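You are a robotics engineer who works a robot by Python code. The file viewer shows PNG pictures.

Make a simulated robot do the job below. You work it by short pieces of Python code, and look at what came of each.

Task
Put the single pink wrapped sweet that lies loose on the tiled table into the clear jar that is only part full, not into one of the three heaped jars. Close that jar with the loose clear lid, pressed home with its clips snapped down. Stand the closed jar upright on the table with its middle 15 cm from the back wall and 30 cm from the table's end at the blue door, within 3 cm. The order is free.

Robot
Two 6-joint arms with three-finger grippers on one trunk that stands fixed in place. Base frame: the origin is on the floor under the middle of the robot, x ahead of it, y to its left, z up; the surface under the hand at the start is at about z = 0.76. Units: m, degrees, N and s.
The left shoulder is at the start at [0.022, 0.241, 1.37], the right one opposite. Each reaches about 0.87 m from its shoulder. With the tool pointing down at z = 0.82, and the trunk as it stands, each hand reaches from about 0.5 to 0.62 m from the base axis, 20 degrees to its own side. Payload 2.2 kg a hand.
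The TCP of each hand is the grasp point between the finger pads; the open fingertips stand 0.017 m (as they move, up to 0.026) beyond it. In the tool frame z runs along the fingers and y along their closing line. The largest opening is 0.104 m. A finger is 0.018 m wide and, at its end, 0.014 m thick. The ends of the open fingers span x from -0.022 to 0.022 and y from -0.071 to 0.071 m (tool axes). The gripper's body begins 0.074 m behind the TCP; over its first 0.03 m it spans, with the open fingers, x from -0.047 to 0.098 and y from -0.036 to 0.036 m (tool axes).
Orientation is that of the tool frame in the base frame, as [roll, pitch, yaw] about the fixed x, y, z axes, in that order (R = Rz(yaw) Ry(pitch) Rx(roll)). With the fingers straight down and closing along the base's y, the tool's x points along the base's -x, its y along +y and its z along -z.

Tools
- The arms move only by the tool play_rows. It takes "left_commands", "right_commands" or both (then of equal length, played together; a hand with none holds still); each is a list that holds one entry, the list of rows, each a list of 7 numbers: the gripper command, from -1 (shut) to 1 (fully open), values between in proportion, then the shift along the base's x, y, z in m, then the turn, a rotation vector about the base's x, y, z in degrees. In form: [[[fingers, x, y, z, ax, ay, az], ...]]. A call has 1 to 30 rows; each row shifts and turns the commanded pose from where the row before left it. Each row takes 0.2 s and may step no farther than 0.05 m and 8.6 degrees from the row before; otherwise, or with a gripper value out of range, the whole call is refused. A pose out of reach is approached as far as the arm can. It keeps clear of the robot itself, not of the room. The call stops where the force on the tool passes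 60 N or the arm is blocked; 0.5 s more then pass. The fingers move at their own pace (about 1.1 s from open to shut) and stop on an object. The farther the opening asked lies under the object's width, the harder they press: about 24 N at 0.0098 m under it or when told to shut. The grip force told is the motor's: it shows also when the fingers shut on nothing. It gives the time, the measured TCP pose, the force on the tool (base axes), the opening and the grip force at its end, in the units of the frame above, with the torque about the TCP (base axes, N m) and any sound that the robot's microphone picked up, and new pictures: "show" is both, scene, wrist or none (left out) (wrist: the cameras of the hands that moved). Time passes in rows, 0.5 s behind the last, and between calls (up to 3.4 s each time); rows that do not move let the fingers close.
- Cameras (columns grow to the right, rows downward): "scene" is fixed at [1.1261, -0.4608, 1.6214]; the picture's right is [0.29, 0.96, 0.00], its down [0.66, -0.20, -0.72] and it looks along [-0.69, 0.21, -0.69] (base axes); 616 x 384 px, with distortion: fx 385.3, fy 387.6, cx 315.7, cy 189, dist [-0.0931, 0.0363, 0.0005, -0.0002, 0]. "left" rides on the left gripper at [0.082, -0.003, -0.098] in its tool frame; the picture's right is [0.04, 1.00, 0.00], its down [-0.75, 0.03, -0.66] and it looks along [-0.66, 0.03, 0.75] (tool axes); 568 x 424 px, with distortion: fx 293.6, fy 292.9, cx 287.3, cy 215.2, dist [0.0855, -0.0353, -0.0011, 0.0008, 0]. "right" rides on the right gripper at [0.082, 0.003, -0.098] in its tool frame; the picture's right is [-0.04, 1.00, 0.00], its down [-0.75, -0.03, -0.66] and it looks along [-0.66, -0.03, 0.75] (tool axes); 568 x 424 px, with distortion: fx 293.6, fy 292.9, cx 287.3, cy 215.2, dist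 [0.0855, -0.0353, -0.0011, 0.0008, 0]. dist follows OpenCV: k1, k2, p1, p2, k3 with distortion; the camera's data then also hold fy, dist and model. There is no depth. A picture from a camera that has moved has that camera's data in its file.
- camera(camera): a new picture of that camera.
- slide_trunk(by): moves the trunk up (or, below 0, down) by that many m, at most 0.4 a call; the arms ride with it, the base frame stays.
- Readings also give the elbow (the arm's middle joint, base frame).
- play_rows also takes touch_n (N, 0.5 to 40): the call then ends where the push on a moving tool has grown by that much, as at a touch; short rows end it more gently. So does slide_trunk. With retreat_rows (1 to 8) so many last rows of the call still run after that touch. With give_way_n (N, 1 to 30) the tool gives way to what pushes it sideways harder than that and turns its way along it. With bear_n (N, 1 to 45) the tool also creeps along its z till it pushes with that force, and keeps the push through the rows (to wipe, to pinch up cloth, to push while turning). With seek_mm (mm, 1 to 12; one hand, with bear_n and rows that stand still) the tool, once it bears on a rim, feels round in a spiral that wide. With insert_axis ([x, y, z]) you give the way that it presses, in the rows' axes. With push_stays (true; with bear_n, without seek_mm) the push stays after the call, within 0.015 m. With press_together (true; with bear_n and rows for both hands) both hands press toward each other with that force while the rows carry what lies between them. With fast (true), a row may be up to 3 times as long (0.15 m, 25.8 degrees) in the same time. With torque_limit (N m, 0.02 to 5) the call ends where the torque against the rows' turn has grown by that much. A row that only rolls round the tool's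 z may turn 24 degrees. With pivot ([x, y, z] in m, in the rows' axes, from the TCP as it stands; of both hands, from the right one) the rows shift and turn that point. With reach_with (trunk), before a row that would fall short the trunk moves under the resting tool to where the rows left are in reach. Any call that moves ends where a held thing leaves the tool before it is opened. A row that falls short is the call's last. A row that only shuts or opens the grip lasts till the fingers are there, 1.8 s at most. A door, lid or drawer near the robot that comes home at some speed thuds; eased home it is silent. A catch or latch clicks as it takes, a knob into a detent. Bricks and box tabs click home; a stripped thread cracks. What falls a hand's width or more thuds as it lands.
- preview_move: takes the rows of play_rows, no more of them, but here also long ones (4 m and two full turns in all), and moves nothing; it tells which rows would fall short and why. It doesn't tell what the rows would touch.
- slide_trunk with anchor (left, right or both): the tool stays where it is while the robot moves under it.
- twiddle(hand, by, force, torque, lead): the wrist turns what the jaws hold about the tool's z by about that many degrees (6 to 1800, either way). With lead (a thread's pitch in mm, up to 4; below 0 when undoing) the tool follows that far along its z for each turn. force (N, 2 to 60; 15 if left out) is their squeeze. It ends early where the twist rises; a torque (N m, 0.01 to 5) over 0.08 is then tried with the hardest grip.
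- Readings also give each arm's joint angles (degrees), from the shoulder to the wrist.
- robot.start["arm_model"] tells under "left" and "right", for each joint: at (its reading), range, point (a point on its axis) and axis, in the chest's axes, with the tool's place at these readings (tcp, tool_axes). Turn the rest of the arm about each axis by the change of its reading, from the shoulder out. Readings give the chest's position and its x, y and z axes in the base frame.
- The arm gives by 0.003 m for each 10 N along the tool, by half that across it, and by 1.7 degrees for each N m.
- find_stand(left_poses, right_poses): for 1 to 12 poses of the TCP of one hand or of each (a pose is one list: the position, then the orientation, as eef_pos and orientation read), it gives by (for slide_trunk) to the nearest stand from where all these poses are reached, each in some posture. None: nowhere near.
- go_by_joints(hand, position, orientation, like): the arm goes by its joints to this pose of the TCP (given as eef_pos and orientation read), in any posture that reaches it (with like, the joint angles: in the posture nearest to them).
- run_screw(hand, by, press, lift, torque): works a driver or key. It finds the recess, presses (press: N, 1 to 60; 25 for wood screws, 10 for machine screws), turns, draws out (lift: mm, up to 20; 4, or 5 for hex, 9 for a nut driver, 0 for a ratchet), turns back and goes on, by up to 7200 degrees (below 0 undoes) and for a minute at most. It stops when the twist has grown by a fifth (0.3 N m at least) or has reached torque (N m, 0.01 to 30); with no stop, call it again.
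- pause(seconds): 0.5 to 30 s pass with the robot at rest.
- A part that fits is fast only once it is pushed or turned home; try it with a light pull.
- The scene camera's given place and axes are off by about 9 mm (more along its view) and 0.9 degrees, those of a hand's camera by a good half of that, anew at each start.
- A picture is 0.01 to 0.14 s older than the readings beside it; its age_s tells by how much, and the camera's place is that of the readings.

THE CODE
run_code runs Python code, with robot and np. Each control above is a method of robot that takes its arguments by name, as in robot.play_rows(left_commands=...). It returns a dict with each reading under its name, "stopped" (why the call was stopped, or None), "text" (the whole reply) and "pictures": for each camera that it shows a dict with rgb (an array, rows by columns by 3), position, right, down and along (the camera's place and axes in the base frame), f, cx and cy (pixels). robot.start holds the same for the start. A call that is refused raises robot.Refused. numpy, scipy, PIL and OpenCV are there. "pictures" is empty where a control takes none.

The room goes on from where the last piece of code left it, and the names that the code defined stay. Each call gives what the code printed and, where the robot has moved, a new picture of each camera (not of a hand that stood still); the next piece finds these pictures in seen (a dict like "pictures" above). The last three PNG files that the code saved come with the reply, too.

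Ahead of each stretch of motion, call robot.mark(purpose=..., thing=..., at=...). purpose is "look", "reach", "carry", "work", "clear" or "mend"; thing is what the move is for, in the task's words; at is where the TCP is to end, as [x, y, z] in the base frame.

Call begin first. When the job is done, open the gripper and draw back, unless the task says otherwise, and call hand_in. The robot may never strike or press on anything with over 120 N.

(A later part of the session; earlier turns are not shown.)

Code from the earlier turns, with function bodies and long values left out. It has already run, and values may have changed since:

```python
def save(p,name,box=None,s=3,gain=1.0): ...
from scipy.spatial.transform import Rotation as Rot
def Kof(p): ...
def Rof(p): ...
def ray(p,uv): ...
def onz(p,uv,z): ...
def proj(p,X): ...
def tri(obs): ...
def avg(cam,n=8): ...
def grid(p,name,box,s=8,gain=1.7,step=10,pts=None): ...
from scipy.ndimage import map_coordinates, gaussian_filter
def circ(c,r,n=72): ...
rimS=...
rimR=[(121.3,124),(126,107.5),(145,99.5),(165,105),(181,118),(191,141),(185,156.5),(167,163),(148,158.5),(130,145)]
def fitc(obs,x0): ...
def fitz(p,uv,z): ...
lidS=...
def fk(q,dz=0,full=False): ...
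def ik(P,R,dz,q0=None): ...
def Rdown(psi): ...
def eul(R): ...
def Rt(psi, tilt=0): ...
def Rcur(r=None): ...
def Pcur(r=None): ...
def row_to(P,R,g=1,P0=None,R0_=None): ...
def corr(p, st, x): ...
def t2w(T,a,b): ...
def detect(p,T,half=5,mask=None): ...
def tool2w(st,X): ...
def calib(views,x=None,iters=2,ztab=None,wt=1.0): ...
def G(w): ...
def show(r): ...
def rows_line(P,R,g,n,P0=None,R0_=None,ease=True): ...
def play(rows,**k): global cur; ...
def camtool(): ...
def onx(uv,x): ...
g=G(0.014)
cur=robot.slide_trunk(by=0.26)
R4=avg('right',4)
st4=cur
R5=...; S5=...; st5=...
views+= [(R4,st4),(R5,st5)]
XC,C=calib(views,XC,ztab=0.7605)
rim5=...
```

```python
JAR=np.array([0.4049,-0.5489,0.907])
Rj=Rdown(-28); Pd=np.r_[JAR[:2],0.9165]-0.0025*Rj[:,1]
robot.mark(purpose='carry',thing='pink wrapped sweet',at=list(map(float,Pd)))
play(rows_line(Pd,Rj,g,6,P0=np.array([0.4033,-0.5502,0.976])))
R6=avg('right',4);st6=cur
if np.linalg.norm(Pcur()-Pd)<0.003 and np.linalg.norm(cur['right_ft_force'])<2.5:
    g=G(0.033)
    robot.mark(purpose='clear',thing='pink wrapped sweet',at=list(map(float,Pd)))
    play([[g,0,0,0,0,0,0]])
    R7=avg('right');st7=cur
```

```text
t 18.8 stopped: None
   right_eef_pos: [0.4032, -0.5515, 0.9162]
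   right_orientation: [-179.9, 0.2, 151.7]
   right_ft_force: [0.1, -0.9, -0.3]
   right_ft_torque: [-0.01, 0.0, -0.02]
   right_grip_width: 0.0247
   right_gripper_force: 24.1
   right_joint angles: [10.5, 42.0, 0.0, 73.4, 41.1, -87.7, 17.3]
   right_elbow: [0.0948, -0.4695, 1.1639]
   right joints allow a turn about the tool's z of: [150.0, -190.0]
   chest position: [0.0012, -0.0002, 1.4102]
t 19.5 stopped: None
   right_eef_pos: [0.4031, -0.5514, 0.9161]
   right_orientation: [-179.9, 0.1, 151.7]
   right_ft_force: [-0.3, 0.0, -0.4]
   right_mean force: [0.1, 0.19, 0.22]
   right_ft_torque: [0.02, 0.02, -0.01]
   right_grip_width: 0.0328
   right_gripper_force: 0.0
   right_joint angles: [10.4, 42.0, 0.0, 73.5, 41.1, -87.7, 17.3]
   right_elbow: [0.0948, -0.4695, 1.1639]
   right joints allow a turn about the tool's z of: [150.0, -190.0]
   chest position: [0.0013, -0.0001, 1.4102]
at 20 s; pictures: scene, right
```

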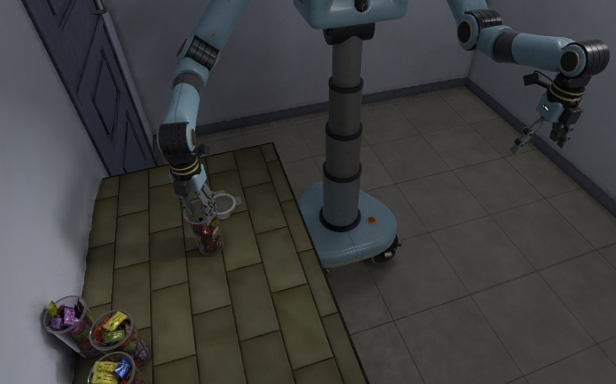

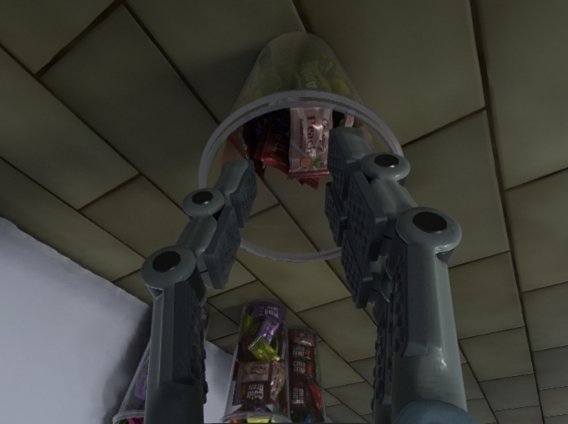

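```python
from scipy.interpolate import PchipInterpolator
def rows_path(wps,R,gfun,n,P0=None,R0_=None,rot_span=(0,1)):
    P0=Pcur() if P0 is None else P0; R0_=Rcur() if R0_ is None else R0_
    W=np.array([P0]+[np.array(w,float) for w in wps]); d=np.r_[0,np.cumsum(np.linalg.norm(np.diff(W,axis=0),axis=1))]
    s=np.linspace(0,1,n+1); s=0.5*s+0.5*(3*s**2-2*s**3)
    Q=PchipInterpolator(d/d[-1],W)(s); rv=Rot.from_matrix(R@R0_.T).as_rotvec(degrees=True)
    sr=np.clip((s-rot_span[0])/(rot_span[1]-rot_span[0]),0,1)
    return [[float(gfun(s[i],Q[i])),*map(float,Q[i+1]-Q[i]),*map(float,rv*(sr[i+1]-sr[i]))] for i in range(n)],Q
print(fitz(C[0],lidS,0.772),onz(C[0],[(201.3,208),(240.7,200),(219.5,190.2),(223.5,218.3)],0.772),onz(C[1],[(194,29.5),(213,29)],0.772))
rows,Q=rows_path([[.4031,-.5514,.945],[.375,-.541,.962],[.30,-.513,.945],[.257,-.499,.865]],Rdown(-46),lambda s,q: G(0.033) if s<0.18 else 1,10,rot_span=(0.15,1))
print(Q,[r[0] for r in rows])
pv=robot.preview_move(right_commands=[rows])['text'];print(pv)
if 'every row' in pv:
    robot.mark(purpose='reach',thing='loose clear lid',at=[.257,-.499,.782])
    play(rows)
    R8=avg('right');st8=cur;S8=avg('scene')
    grid(R8,'a.png',(170,10,420,220),s=5,gain=1.8)
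```

```text
(array([ 0.2589, -0.5016,  0.0403]), np.float64(0.0005718794438535473)) [[ 0.2603 -0.5618  0.772 ]
 [ 0.2649 -0.4414  0.772 ]
 [ 0.2006 -0.4983  0.772 ]
 [ 0.3232 -0.5028  0.772 ]] [[ 0.3191 -0.5127  0.772 ]
 [ 0.3192 -0.4865  0.772 ]]
[[ 0.4031 -0.5514  0.9161]
 [ 0.4031 -0.5514  0.9333]
 [ 0.401  -0.5506  0.9499]
 [ 0.377  -0.5417  0.9619]
 [ 0.3505 -0.5317  0.9598]
 [ 0.3212 -0.5207  0.9533]
 [ 0.2983 -0.5124  0.944 ]
 [ 0.2819 -0.5068  0.928 ]
 [ 0.2694 -0.5026  0.9057]
 [ 0.2613 -0.5001  0.883 ]
 [ 0.257  -0.499   0.865 ]] [-0.3653846153846153, -0.3653846153846153, -0.3653846153846153, 1.0, 1.0, 1.0, 1.0, 1.0, 1.0, 1.0]
every row is in reach
t 22.0 stopped: None
   right_eef_pos: [0.2581, -0.4973, 0.8653]
   right_orientation: [179.9, 0.0, 134.2]
   right_ft_force: [0.0, 0.0, 0.6]
   right_ft_torque: [0.01, -0.03, 0.01]
   right_grip_width: 0.1038
   right_gripper_force: 0.1
   right_joint angles: [-22.7, 50.2, 0.0, 97.1, 48.4, -71.7, 51.4]
   right_elbow: [-0.0366, -0.5057, 1.1946]
   right joints allow a turn about the tool's z of: [120.0, -220.0]
   chest position: [0.0011, -0.0001, 1.4102]
at 22 s; pictures: scene, right, a.png
```

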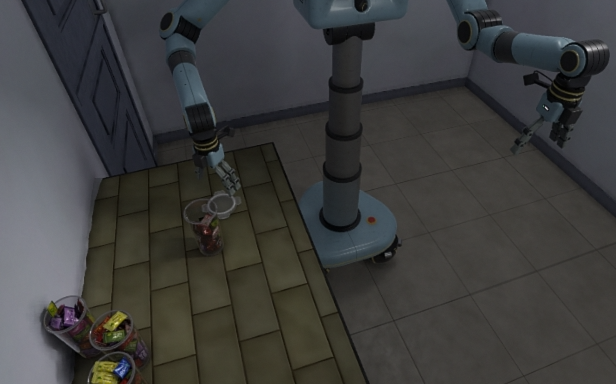

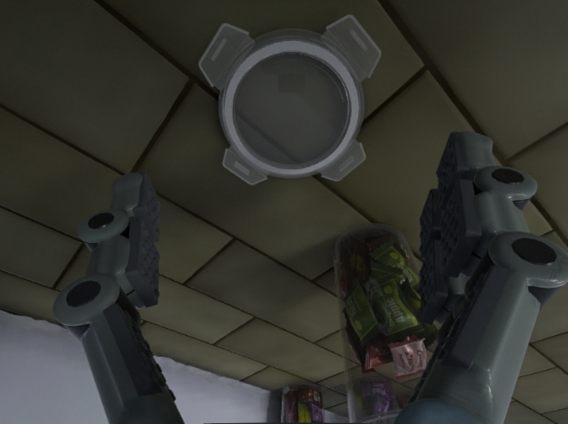

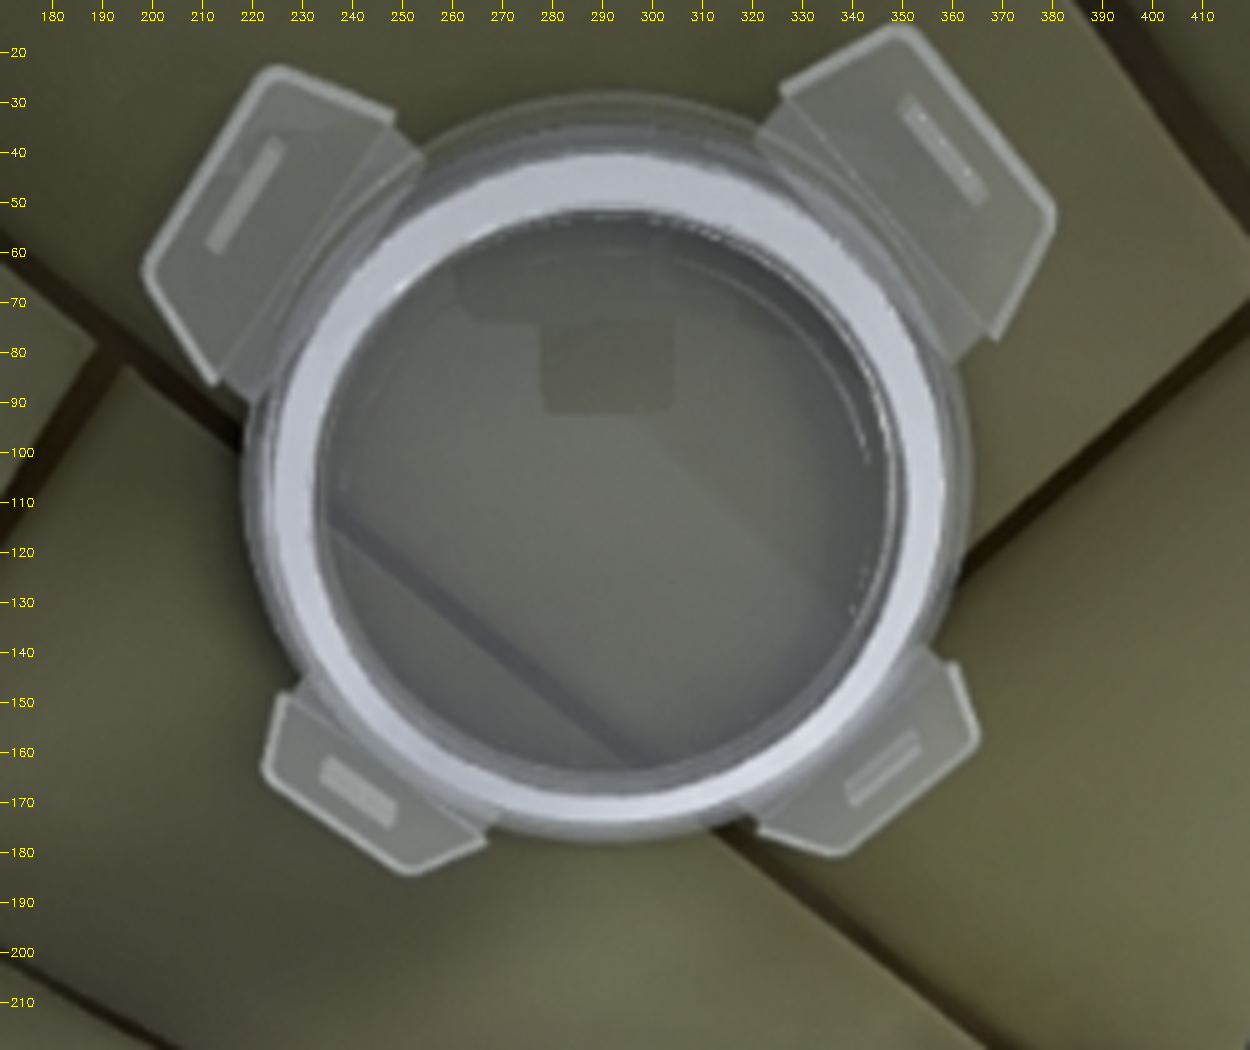

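```python
views+= [(R7,st7),(R8,st8)]
XC,C=calib(views,XC,ztab=0.7605)
c7,c8=C[7],C[8]
ring8=[(228.5,108),(232,85),(246,63),(268,49.5),(291,45.7),(318,50.5),(338,64.5),(351,86),(354.5,108),(350,133),(337,154.5),(315,168),(291,171.3),(266,167),(246,153.5),(233,133)]
ringR=[(174,1.5),(183,8),(196,11.5),(208,9.3),(217,2)]
print('ring',fitc([(C[0],lidS),(C[1],ringR),(c8,ring8)],[0.26,-0.5,0.77,0.04]))
for z in (.768,.772,.776): print(z,fitz(c8,ring8,z))
tipc=[(198,63.5),(223.5,22.5),(350,14),(381,53),(365.5,157.5),(337.5,181),(251.5,185),(221.5,163.5)]
basec=[(212,87),(248.5,32),(325.5,27),(369,77.5),(361,142),(321,176),(267,178),(225.5,148)]
print('clip tip',tri([(C[1],(194,29.5)),(c8,tipc[5])]),tri([(C[1],(213,29)),(c8,tipc[4])]))
print('clip base',tri([(C[1],(187.3,19)),(c8,basec[5])]),tri([(C[1],(214.5,17.8)),(c8,basec[4])]))
for z in (.768,.772,.776):
    cen=fitz(c8,ring8,z)[0][:2]
    for nm,pp in (('tip',tipc),('base',basec),('edge',[(217.5,104),(364.5,104),(291,178),(291,34.5),(291,28),(221.5,106),(361,106)])):
        X=onz(c8,pp,z)[:,:2]-cen
        print(z,nm,np.linalg.norm(X,axis=1),np.degrees(np.arctan2(X[:,1],X[:,0])).round(1))
print('skirt bottom',fitz(c8,[(291,28),(262,35),(320,34),(219,92),(363,88)],0.7605))
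grid(R7,'a.png',(185,20,425,280),s=4,gain=2)
grid(R8,'b.png',(300,210,470,424),s=5,gain=2.3)
```

```text
[(470, 0.27), (469, 0.29), (315, 0.31), (226, 0.3), (98, 0.26), (267, 0.27), (212, 0.37), (216, 0.47), (150, 0.29), (12, 0.45)]
[ 0.1324  0.1275 -0.1393  0.0891 -0.3722 -0.8376  0.0677 -1.3115  0.1794
 -0.4959  0.0633 -0.4677]
sd [0.0006 0.0004 0.0007 0.001  0.0009 0.0018 0.0029 0.0042 0.0035 0.0045
 0.0035 0.002  0.0007 0.0006 0.0005 0.0016 0.0001 0.0001 0.0006]
mount [-0.0061 -0.0016  0.0098  0.0103 -0.0054  0.0036] scene [-0.0034 -0.0032 -0.0064 -0.0143 -0.0015 -0.0145] table [ 0.7601  0.503  -0.5245 -0.001   0.098   0.0998] h 0.05981123887532214
ring (array([ 0.2609, -0.4998,  0.7725,  0.0398]), np.float64(0.0007924836092530484))
0.768 (array([ 0.2623, -0.5005,  0.0405]), np.float64(0.0004147457240570209))
0.772 (array([ 0.2612, -0.4993,  0.0396]), np.float64(0.00040575845318801065))
0.776 (array([ 0.26  , -0.498 ,  0.0387]), np.float64(0.00039677118231899895))
clip tip (array([ 0.3201, -0.5127,  0.7692]), [np.float64(4.346049072046406e-05), np.float64(4.346049072032789e-05)]) (array([ 0.3204, -0.4868,  0.7681]), [np.float64(1.2880858348944046e-05), np.float64(1.2880858349044553e-05)])
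clip base (array([ 0.3084, -0.5187,  0.7678]), [np.float64(0.0003248668150870177), np.float64(0.0003248668150869425)]) (array([ 0.3078, -0.4813,  0.7698]), [np.float64(0.00029101167534463057), np.float64(0.0002910116753447275)])
0.768 tip [0.0616 0.0618 0.0614 0.061  0.0597 0.0598 0.0603 0.0603] [-168.6  167.2  103.2   78.3   13.3  -12.2  -78.1 -104.4]
0.768 base [0.0511 0.0519 0.0516 0.0509 0.0502 0.0493 0.0492 0.0501] [-159.7  158.3  112.    69.8   22.5  -21.1  -69.6 -113.2]
0.768 edge [0.0468 0.046  0.0457 0.0454 0.0482 0.0443 0.0438] [-149.    52.9  -48.1  132.5  132.5 -148.1   51.8]
0.772 tip [0.0603 0.0605 0.0601 0.0597 0.0584 0.0585 0.059  0.059 ] [-168.6  167.2  103.2   78.3   13.3  -12.2  -78.1 -104.4]
0.772 base [0.05   0.0507 0.0505 0.0498 0.0491 0.0482 0.0481 0.0491] [-159.7  158.3  112.    69.8   22.5  -21.1  -69.6 -113.2]
0.772 edge [0.0458 0.045  0.0447 0.0444 0.0472 0.0434 0.0429] [-149.    52.9  -48.1  132.5  132.5 -148.1   51.8]
0.776 tip [0.059  0.0591 0.0587 0.0583 0.0571 0.0572 0.0577 0.0577] [-168.6  167.2  103.2   78.3   13.3  -12.2  -78.1 -104.4]
0.776 base [0.0489 0.0496 0.0494 0.0487 0.048  0.0472 0.047  0.048 ] [-159.7  158.3  112.    69.8   22.5  -21.1  -69.6 -113.2]
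0.776 edge [0.0448 0.044  0.0437 0.0434 0.0461 0.0424 0.0419] [-149.    52.9  -48.1  132.5  132.5 -148.1   51.8]
skirt bottom (array([ 0.2626, -0.5012,  0.0474]), np.float64(8.951783598701294e-05))
at 22 s; pictures: a.png, b.png
```

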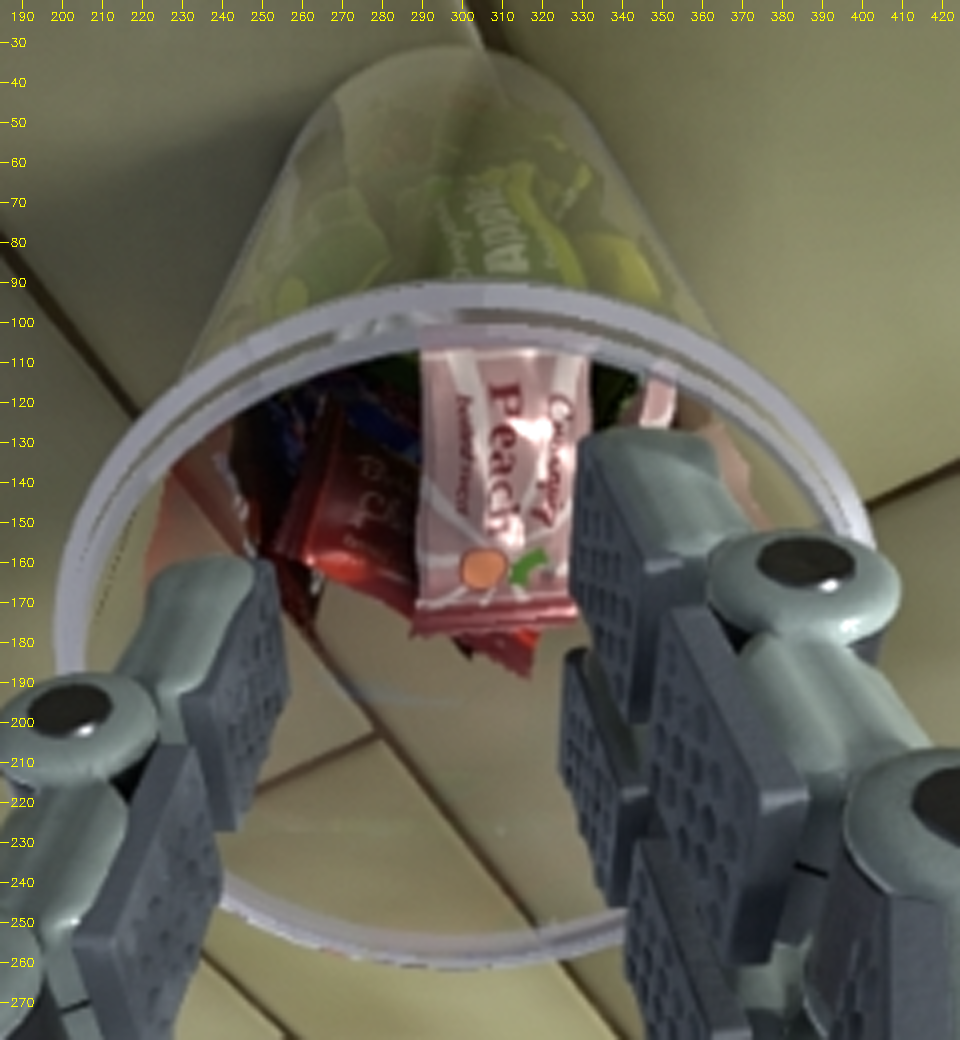

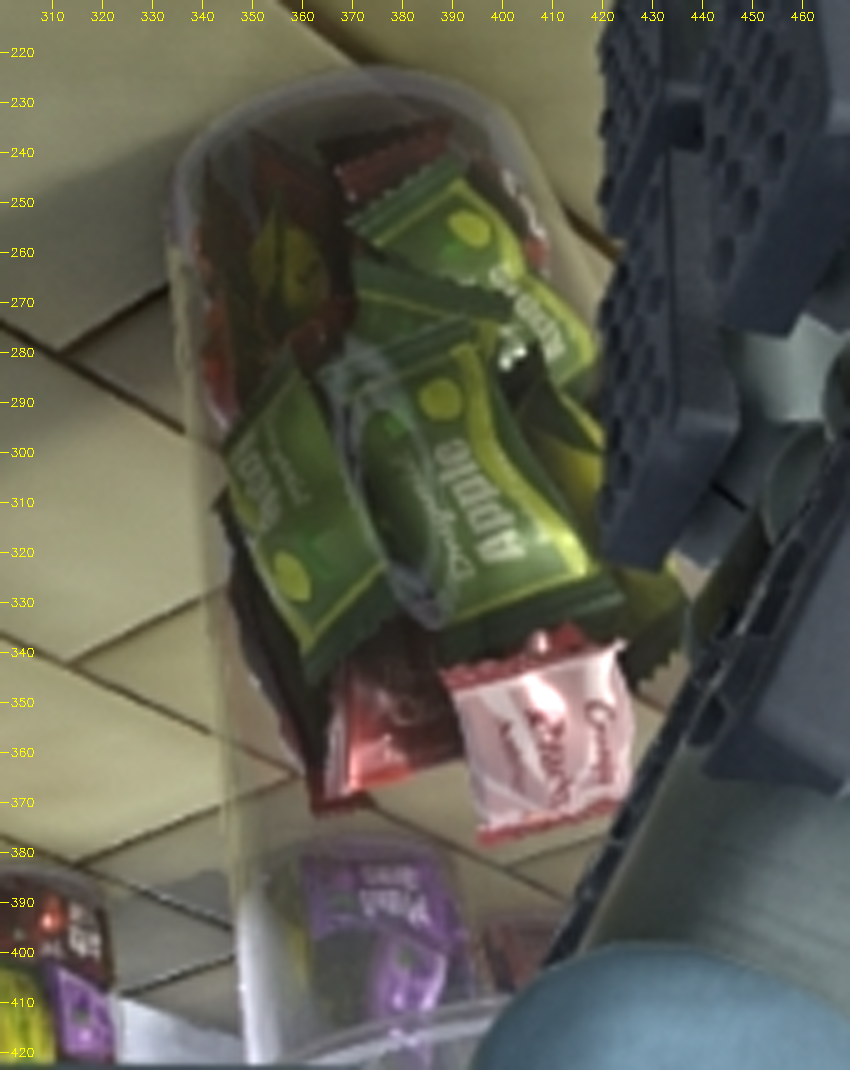

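```python
print('open knuckles',onx([(100,220),(83,293),(507.5,176),(533,251)],[.011,.012,.024,.025]))
print('open L pads',onx([(145.3,171.5),(140,208),(140.5,220),(137.5,270)],.009))
print('open R pads',onx([(451,132),(457,168),(458.5,180),(466,232)],.022))
print('45 knuckles',onx([(187,198),(154,263),(404,161),(443,224)],[.011,.012,.024,.025]))
print('45 R pads',onx([(347,128),(361.5,160),(368,172),(388,219)],.022))
print('25 R pads',onx([(318,130),(336,161),(342.5,173),(366,219)],.022))
rim7=[(201.5,180),(208,147),(230,118),(262,99),(303,93.5),(345,101),(376,120),(397,148),(245,245),(270,255),(300,259),(335,253)]
print(fitc([(C[1],rimR),(C[6],rim5),(c7,rim7)],[0.42,-0.56,0.89,0.04]))
print('outer7',fitz(c7,[(197.7,178),(205,145),(228,116),(261,96.5),(303,90),(347,97.5),(379,117),(401,146),(243,247),(270,258),(300,262),(336,256)],0.907))
print('pink top',tri([(c7,(288,178)),(c8,(395,378))]))
```

```text
open knuckles [[ 0.011  -0.0619 -0.015 ]
 [ 0.012  -0.0514 -0.0438]
 [ 0.024   0.0618 -0.0156]
 [ 0.025   0.0516 -0.0442]]
open L pads [[ 0.009  -0.0599  0.0171]
 [ 0.009  -0.0529 -0.0068]
 [ 0.009  -0.0502 -0.0132]
 [ 0.009  -0.0427 -0.0346]]
open R pads [[ 0.022   0.0597  0.0163]
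 [ 0.022   0.0524 -0.0075]
 [ 0.022   0.0503 -0.0138]
 [ 0.022   0.0433 -0.0353]]
45 knuckles [[ 0.011  -0.0364 -0.0042]
 [ 0.012  -0.037  -0.0347]
 [ 0.024   0.0368 -0.0053]
 [ 0.025   0.0371 -0.0354]]
45 R pads [[ 0.022   0.0233  0.024 ]
 [ 0.022   0.0248 -0.0004]
 [ 0.022   0.0256 -0.0077]
 [ 0.022   0.0265 -0.03  ]]
25 R pads [[ 0.022   0.0119  0.0234]
 [ 0.022   0.0164 -0.0004]
 [ 0.022   0.0176 -0.0077]
 [ 0.022   0.0209 -0.0298]]
(array([ 0.4056, -0.5487,  0.9048,  0.0414]), np.float64(0.0006428816757483594))
outer7 (array([ 0.4044, -0.5475,  0.0422]), np.float64(0.0002877424920249453))
pink top (array([ 0.4168, -0.5618,  0.8675]), [np.float64(0.000339083366423725), np.float64(0.0003390833664235574)])
at 22 s; pictures: none, as the robot has not moved
```

```python
PL=np.array([.2616,-.5002,.7845])
robot.mark(purpose='reach',thing='loose clear lid',at=list(map(float,PL)))
play(rows_line(PL,Rdown(-45),1,6,P0=np.array([.2576,-.4980,.8652])))
R9=avg('right');st9=cur
grid(R9,'a.png',(100,50,500,300),s=3.5,gain=2)
```

```text
t 23.6 stopped: None
   right_eef_pos: [0.2618, -0.5001, 0.7847]
   right_orientation: [179.8, -0.4, 134.8]
   right_ft_force: [0.0, 0.0, -0.3]
   right_ft_torque: [0.0, 0.02, -0.01]
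   right_grip_width: 0.1038
   right_gripper_force: 0.1
   right_joint angles: [-14.4, 37.6, 0.0, 80.2, 40.0, -68.0, 38.6]
   right_elbow: [-0.0193, -0.4532, 1.1384]
   right joints allow a turn about the tool's z of: [130.0, -210.0]
   chest position: [0.0012, -0.0001, 1.4102]
at 24 s; pictures: scene, right, a.png
```

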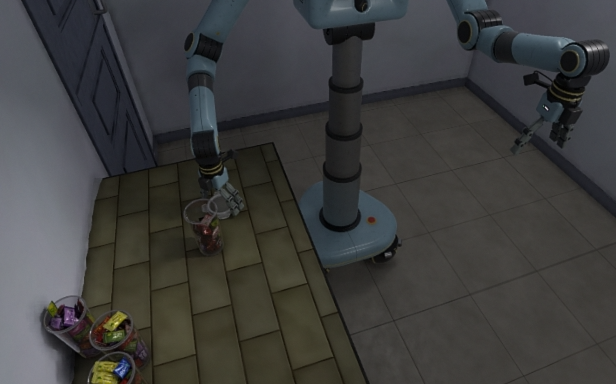

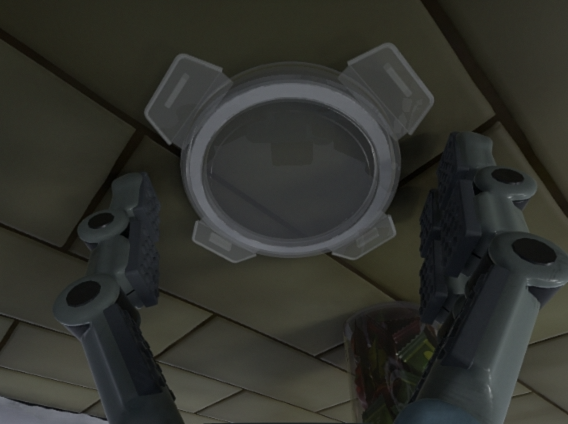

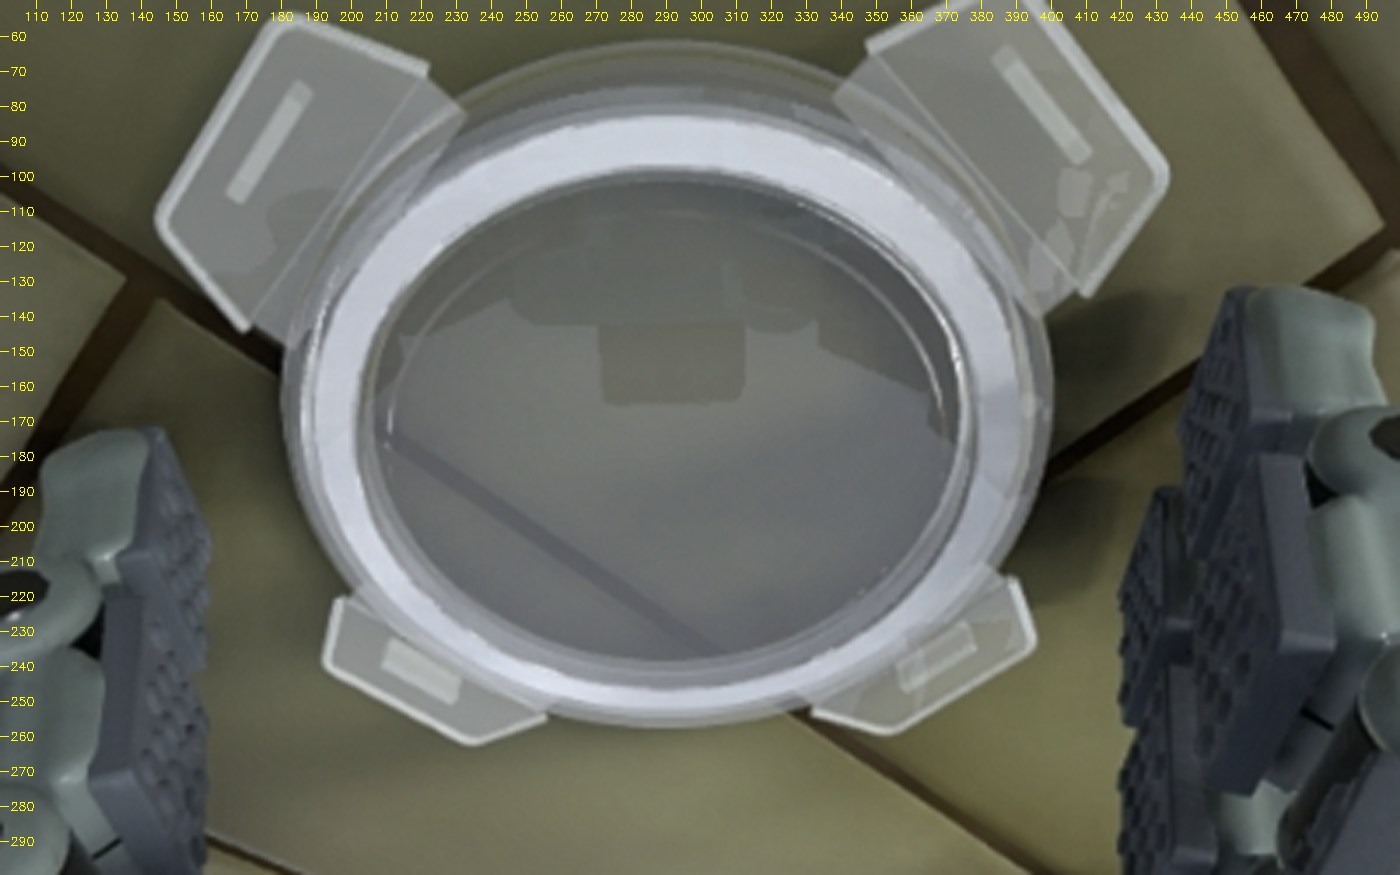

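```python
views+= [(R9,st9)]
XC,C=calib(views,XC,ztab=0.7605); c8,c9=C[8],C[9]
base9=[(170,144.5),(222,68),(347,62),(410.5,134.5),(390,214.5),(331,253.5),(256,255),(195.5,220.5)]
B=np.array([tri([(c8,a),(c9,b)])[0] for a,b in zip(basec,base9)]);print(B,B.mean(0))
print(fitz(c9,[(290,61),(250,70),(330,68),(180.5,155),(400,155)],0.7605))
off=B.mean(0)[:2]-Pcur()[:2];print(off)
if np.linalg.norm(off)<0.002:
    robot.mark(purpose='reach',thing='loose clear lid',at=list(map(float,PL)))
    g=G(0.07)
    play([[g,0,0,0,0,0,0],[g,0,0,0,0,0,0]])
    R10=avg('right');st10=cur
    grid(R10,'a.png',(100,30,500,300),s=3.5,gain=2)
```

```text
[(470, 0.27), (466, 0.29), (314, 0.32), (227, 0.3), (98, 0.26), (266, 0.27), (212, 0.37), (215, 0.47), (153, 0.31), (62, 0.73), (12, 0.54)]
[-0.1053  0.2446 -0.3149  0.148  -0.5716 -1.0873 -0.0442 -1.5627  0.1005
 -0.7469  0.0484 -0.7172]
sd [0.0006 0.0004 0.0008 0.0009 0.0008 0.0017 0.0029 0.0042 0.0035 0.0045
 0.0035 0.0019 0.0008 0.0006 0.0005 0.0015 0.0001 0.0001 0.0006]
mount [-0.0061 -0.0014  0.0097  0.0103 -0.0056  0.005 ] scene [-0.0028 -0.0036 -0.0058 -0.0145 -0.0017 -0.0159] table [ 0.76    0.5031 -0.5243 -0.0025  0.0981  0.0999] h 0.059892777550702644
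[[ 0.2144 -0.5184  0.7663]
 [ 0.2141 -0.4812  0.7665]
 [ 0.2434 -0.4523  0.7659]
 [ 0.2802 -0.4524  0.767 ]
 [ 0.31   -0.4815  0.7654]
 [ 0.3085 -0.5183  0.7672]
 [ 0.2796 -0.5466  0.7672]
 [ 0.2425 -0.5467  0.767 ]] [ 0.2616 -0.4997  0.7666]
(array([ 0.2631, -0.5014,  0.0484]), np.float64(0.00022292827430436194))
[-0.0002  0.0004]
t 24.5 stopped: None
   right_eef_pos: [0.2621, -0.5002, 0.7843]
   right_orientation: [179.8, -0.4, 134.8]
   right_ft_force: [0.0, 0.3, -0.6]
   right_mean force: [-0.22, -0.13, -0.05]
   right_ft_torque: [0.0, -0.03, -0.01]
   right_grip_width: 0.0859
   right_gripper_force: 24.3
   right_joint angles: [-14.3, 37.5, 0.0, 80.1, 40.0, -67.9, 38.6]
   right_elbow: [-0.0193, -0.4532, 1.1384]
   right joints allow a turn about the tool's z of: [130.0, -210.0]
   chest position: [0.0011, -0.0001, 1.4102]
at 25 s; pictures: scene, right, a.png
```

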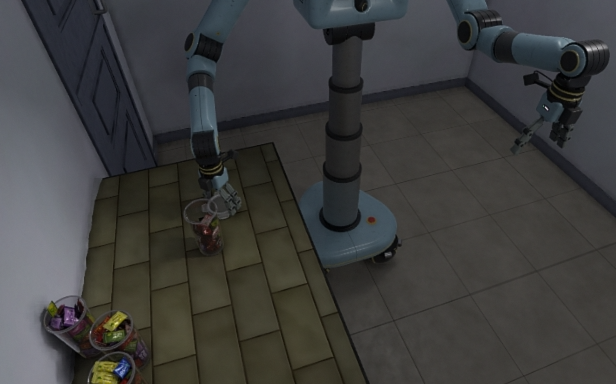

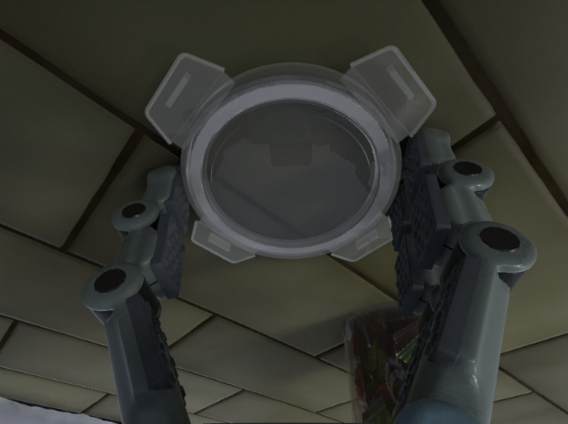

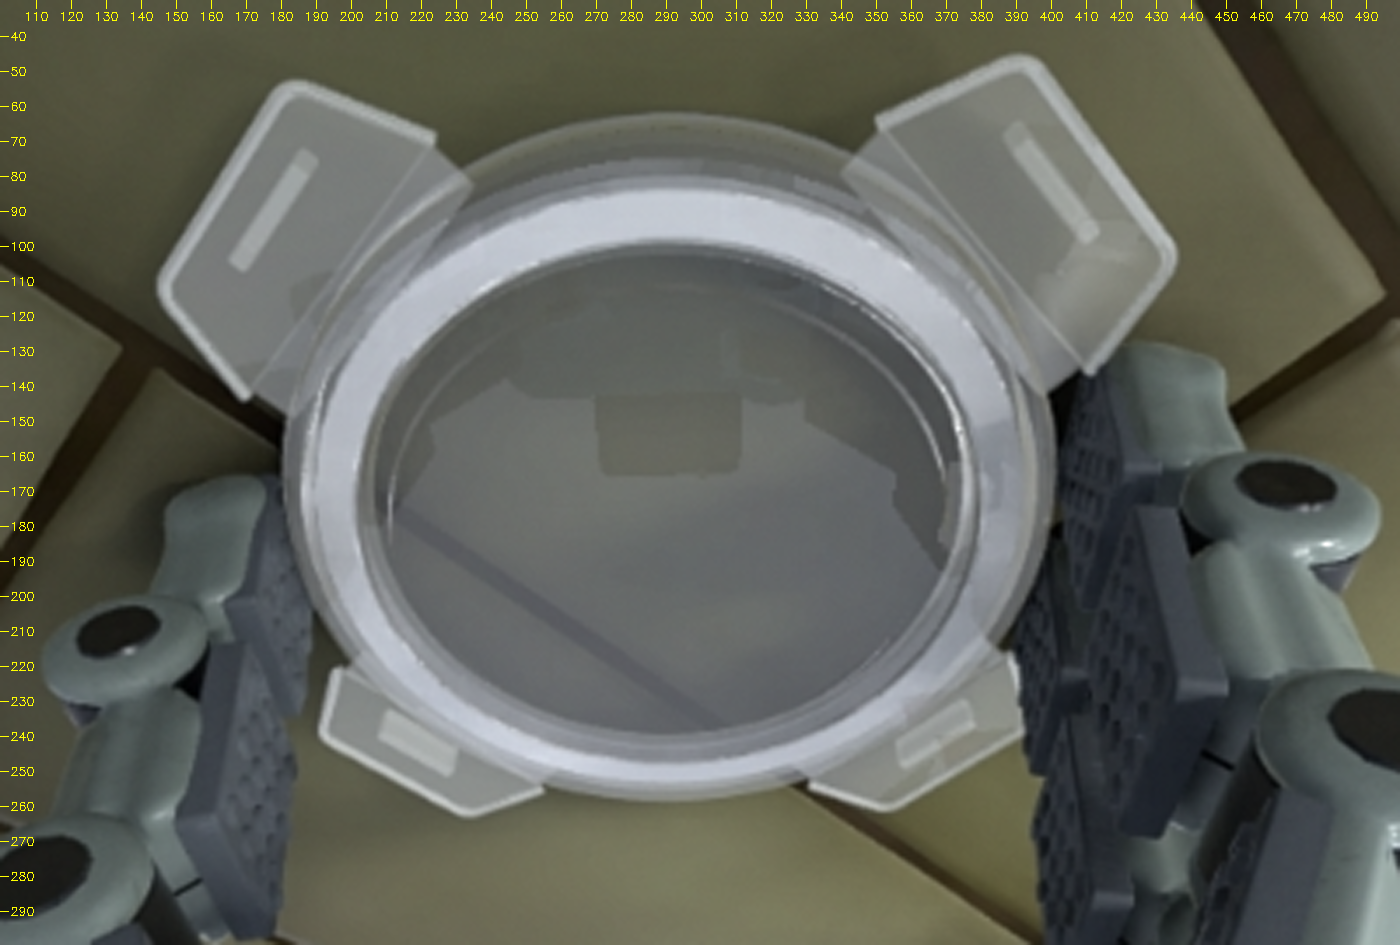

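```python
rows,Q=rows_path([[.2625,-.5004,.82],[.272,-.504,.91],[.30,-.513,.95],[.36,-.534,.958],[.405,-.5487,.946]],Rcur(),lambda s,q:g,12)
print(Q)
pv=robot.preview_move(right_commands=[rows])['text'];print(pv)
if 'every row' in pv:
    robot.mark(purpose='carry',thing='loose clear lid',at=[.405,-.5487,.925])
    play(rows)
    R11=avg('right');st11=cur;S11=avg('scene')
    grid(R11,'a.png',(130,20,450,280),s=4,gain=2)
    grid(S11,'b.png',(160,150,260,270),s=8,gain=1.8)
```

```text
[[ 0.2621 -0.5002  0.7843]
 [ 0.2622 -0.5002  0.7992]
 [ 0.2625 -0.5004  0.8191]
 [ 0.2634 -0.5008  0.8434]
 [ 0.2658 -0.5017  0.871 ]
 [ 0.2699 -0.5032  0.8993]
 [ 0.2789 -0.5063  0.9276]
 [ 0.2989 -0.5126  0.9496]
 [ 0.3235 -0.5212  0.9551]
 [ 0.3505 -0.5308  0.9578]
 [ 0.373  -0.5384  0.9568]
 [ 0.3914 -0.5443  0.9516]
 [ 0.405  -0.5487  0.946 ]]
every row is in reach
t 27.4 stopped: None
   right_eef_pos: [0.4062, -0.5483, 0.9456]
   right_orientation: [179.9, -0.3, 134.8]
   right_ft_force: [-0.7, 0.3, 0.1]
   right_ft_torque: [0.01, -0.02, 0.03]
   right_grip_width: 0.0859
   right_gripper_force: 23.6
   right_joint angles: [10.6, 44.1, 0.0, 77.7, 43.4, -91.5, 36.7]
   right_elbow: [0.095, -0.4806, 1.1723]
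   right joints allow a turn about the tool's z of: [130.0, -200.0]
   chest position: [0.0012, -0.0001, 1.4102]
at 27 s; pictures: scene, right, a.png, b.png
```

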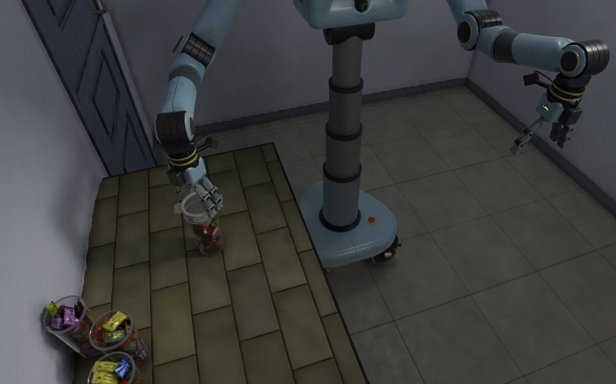

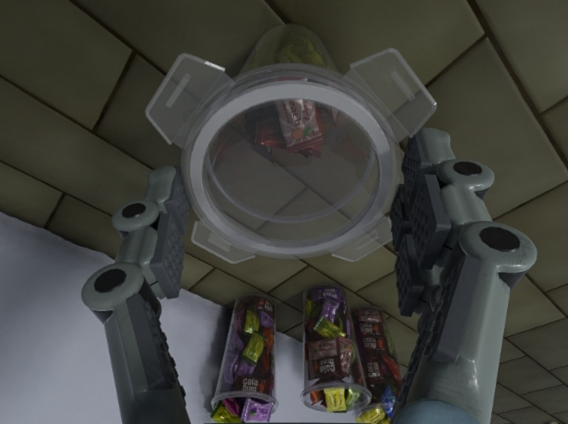

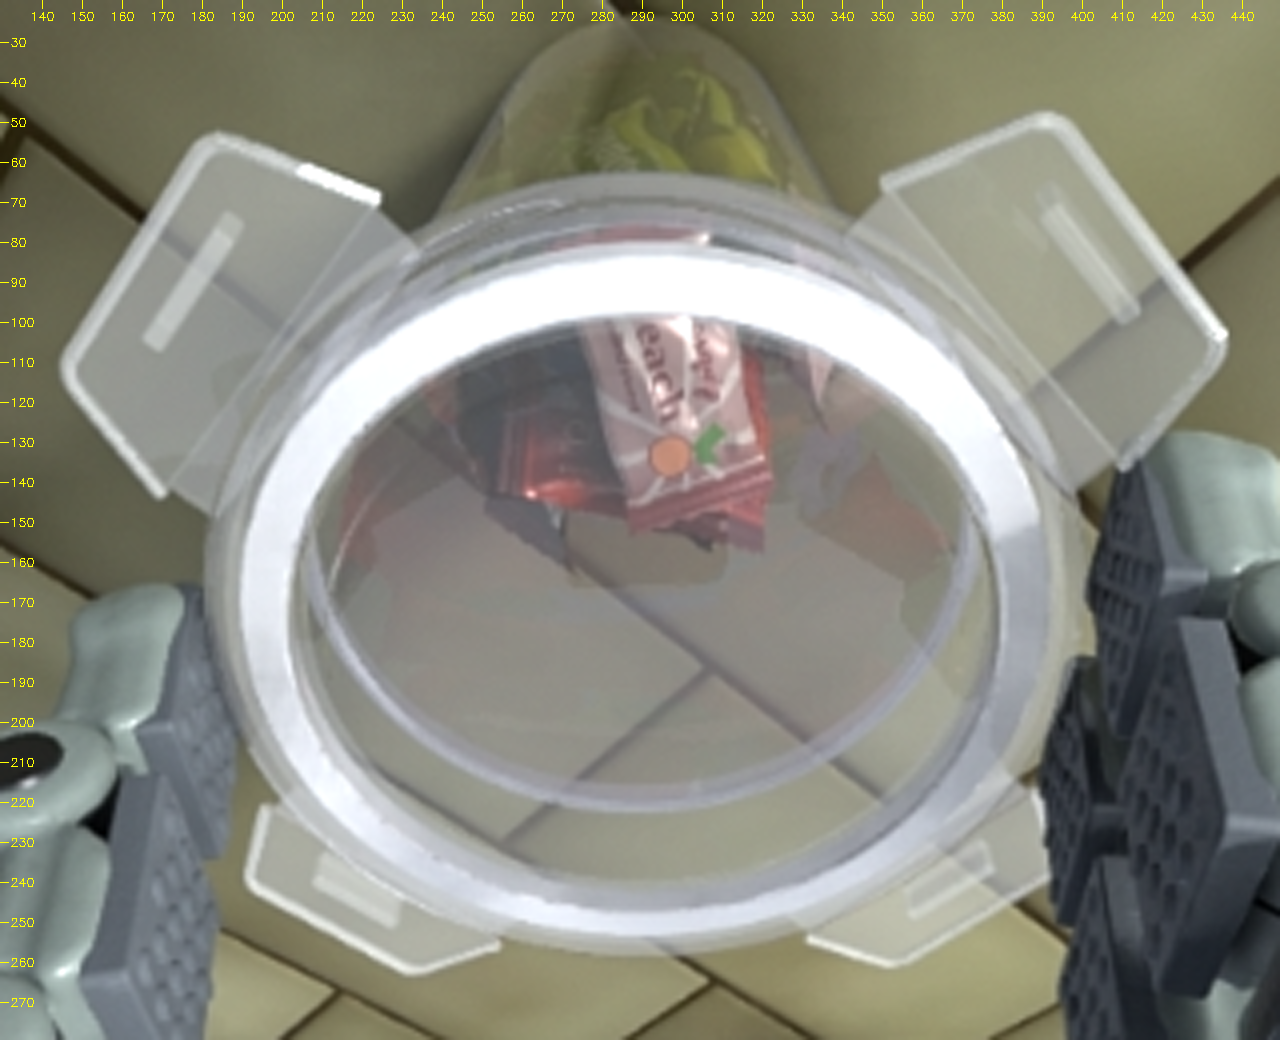

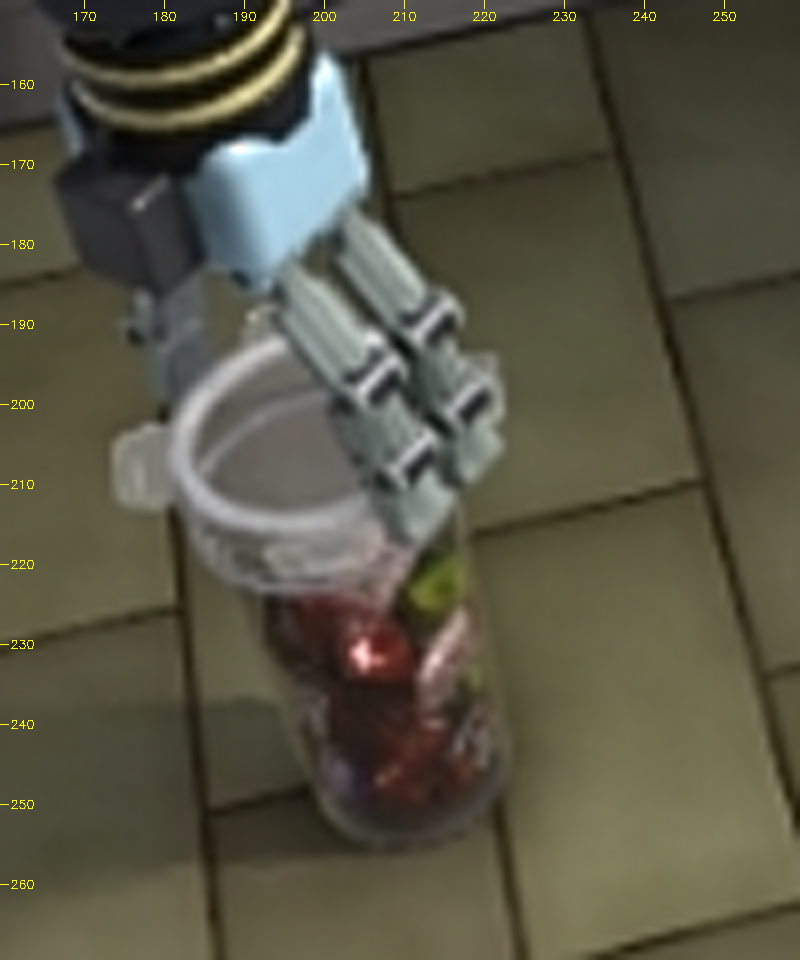

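```python
c11=corr(R11,st11,XC[:6])
rim11o=[(206,160),(212,178),(226,196),(250,213.5),(290,222.5),(330,213.5),(353,196),(367,176),(374,155)]
for z in (.904,.906,.908): print(z,fitz(c11,rim11o,z))
# outer edge of the white seal, by edge search
def edgefit(c,cen,r,z,sign,half=3,n=120):
    g_=gaussian_filter(c['rgb'].astype(float).mean(2),0.6)
    U=proj(c,circ([*cen,z],r,n));U2=proj(c,circ([*cen,z],r+1e-4,n));out=[]
    for u,u2 in zip(U,U2):
        nn=(u2-u)/np.linalg.norm(u2-u);s=np.arange(-half,half+.01,.2);pp=u+s[:,None]*nn
        v=sign*np.gradient(map_coordinates(g_,[pp[:,1],pp[:,0]],order=3));out.append(pp[np.argmax(v)])
    return np.array(out)
so=[(189.5,165),(200,128),(240,94),(292,83),(345,95),(380,126),(391.5,168),(380,207),(345,239),(290,253),(240,242),(202,208)]
so8=[(224.5,108),(230,79),(255,48.5),(291,40.3),(328,49),(352,75),(358.5,108),(352,138),(329,164),(291,174),(252,162),(231,138)]
so9=[(189.5,165),(200,127),(240,93),(291,82.5),(345,95),(380,127),(391,168),(379,207),(345,238),(290,252),(240,241),(202,208)]
x,_=fitc([(c8,so8),(c9,so9)],[.26,-.5,.77,.043]);print(x)
e8=edgefit(c8,x[:2],x[3],x[2],-1,2);e9=edgefit(c9,x[:2],x[3],x[2],-1,2)
x,sd=fitc([(c8,e8),(c9,e9)],x);print('seal',x,sd)
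zl=x[2]+Pcur(st11)[2]-Pcur(st10)[2]
y,_=fitz(c11,so,zl);e11=edgefit(c11,y[:2],y[2],zl,-1,2);print('seal now',zl,fitz(c11,e11,zl))
o7=[(197.7,178),(205,145),(228,116),(261,96.5),(303,90),(347,97.5),(379,117),(401,146),(243,247),(270,258),(300,262),(336,256)]
o5=[(221.3,121),(374,120),(297,46.5),(260,56),(335,56),(233,80),(362,80),(227,147),(367,148)]
print('rim outer',fitc([(C[7],o7),(C[6],o5),(c11,rim11o)],[.4,-.55,.9,.043]))
base11=[(170,144),(224.5,68),(349.5,64),(411,137.5),(389,217),(331,254),(254.5,256),(194.5,220.5)]
print('clip bases',onz(c11,base11,0.7668+Pcur(st11)[2]-Pcur(st10)[2]).mean(0))
```

```text
0.904 (array([ 0.4068, -0.5494,  0.0416]), np.float64(0.00022439240008361166))
0.906 (array([ 0.406 , -0.5485,  0.041 ]), np.float64(0.00022093072611081195))
0.908 (array([ 0.4052, -0.5476,  0.0404]), np.float64(0.00021746905213802458))
[ 0.262  -0.5     0.768   0.0428]
seal [ 0.2614 -0.4994  0.7699  0.042 ] 0.000322161434030099
seal now 0.9312068496155157 (array([ 0.4048, -0.5465,  0.042 ]), np.float64(0.00044245201675101846))
rim outer (array([ 0.4048, -0.5474,  0.9064,  0.0421]), np.float64(0.000594983326515361))
clip bases [ 0.4051 -0.5468  0.9281]
at 27 s; pictures: none, as the robot has not moved
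```

```python
robot.mark(purpose='carry',thing='loose clear lid',at=[.406,-.549,.924])
play([[g,0.0001,-0.001,-0.005,0,0,0],[g,0,0,-0.005,0,0,0],[g,0,0,-0.003,0,0,0]]+[[g,0,0,-0.002,0,0,0]]*7,touch_n=4)
R12=avg('right');st12=cur;S12=avg('scene')
grid(R12,'a.png',(130,20,450,280),s=4,gain=1.7)
grid(S12,'b.png',(160,150,260,270),s=8,gain=1.8)
```

```text
t 29.7 stopped: stopped in row 9 (right hand): the force on the tool changed by as much as was asked; the commanded pose now lies on the row's line, as far along as the tool got
   right_eef_pos: [0.405, -0.5503, 0.9253]
   right_orientation: [179.9, -0.3, 134.8]
   right_ft_force: [-0.4, -0.5, 1.5]
   right_ft_torque: [0.02, 0.01, 0.01]
   right_grip_width: 0.0859
   right_gripper_force: 23.7
   right_joint angles: [10.9, 42.5, 0.0, 74.4, 41.8, -89.0, 34.7]
   right_elbow: [0.0986, -0.4703, 1.1666]
   right joints allow a turn about the tool's z of: [130.0, -200.0]
   chest position: [0.001, 0.0001, 1.4102]
   heard: snap
   stopped in row 9 (right hand): the force on the tool changed by as much as was asked; the commanded pose now lies on the row's line, as far along as the tool got
at 30 s; pictures: scene, right, a.png, b.png
```

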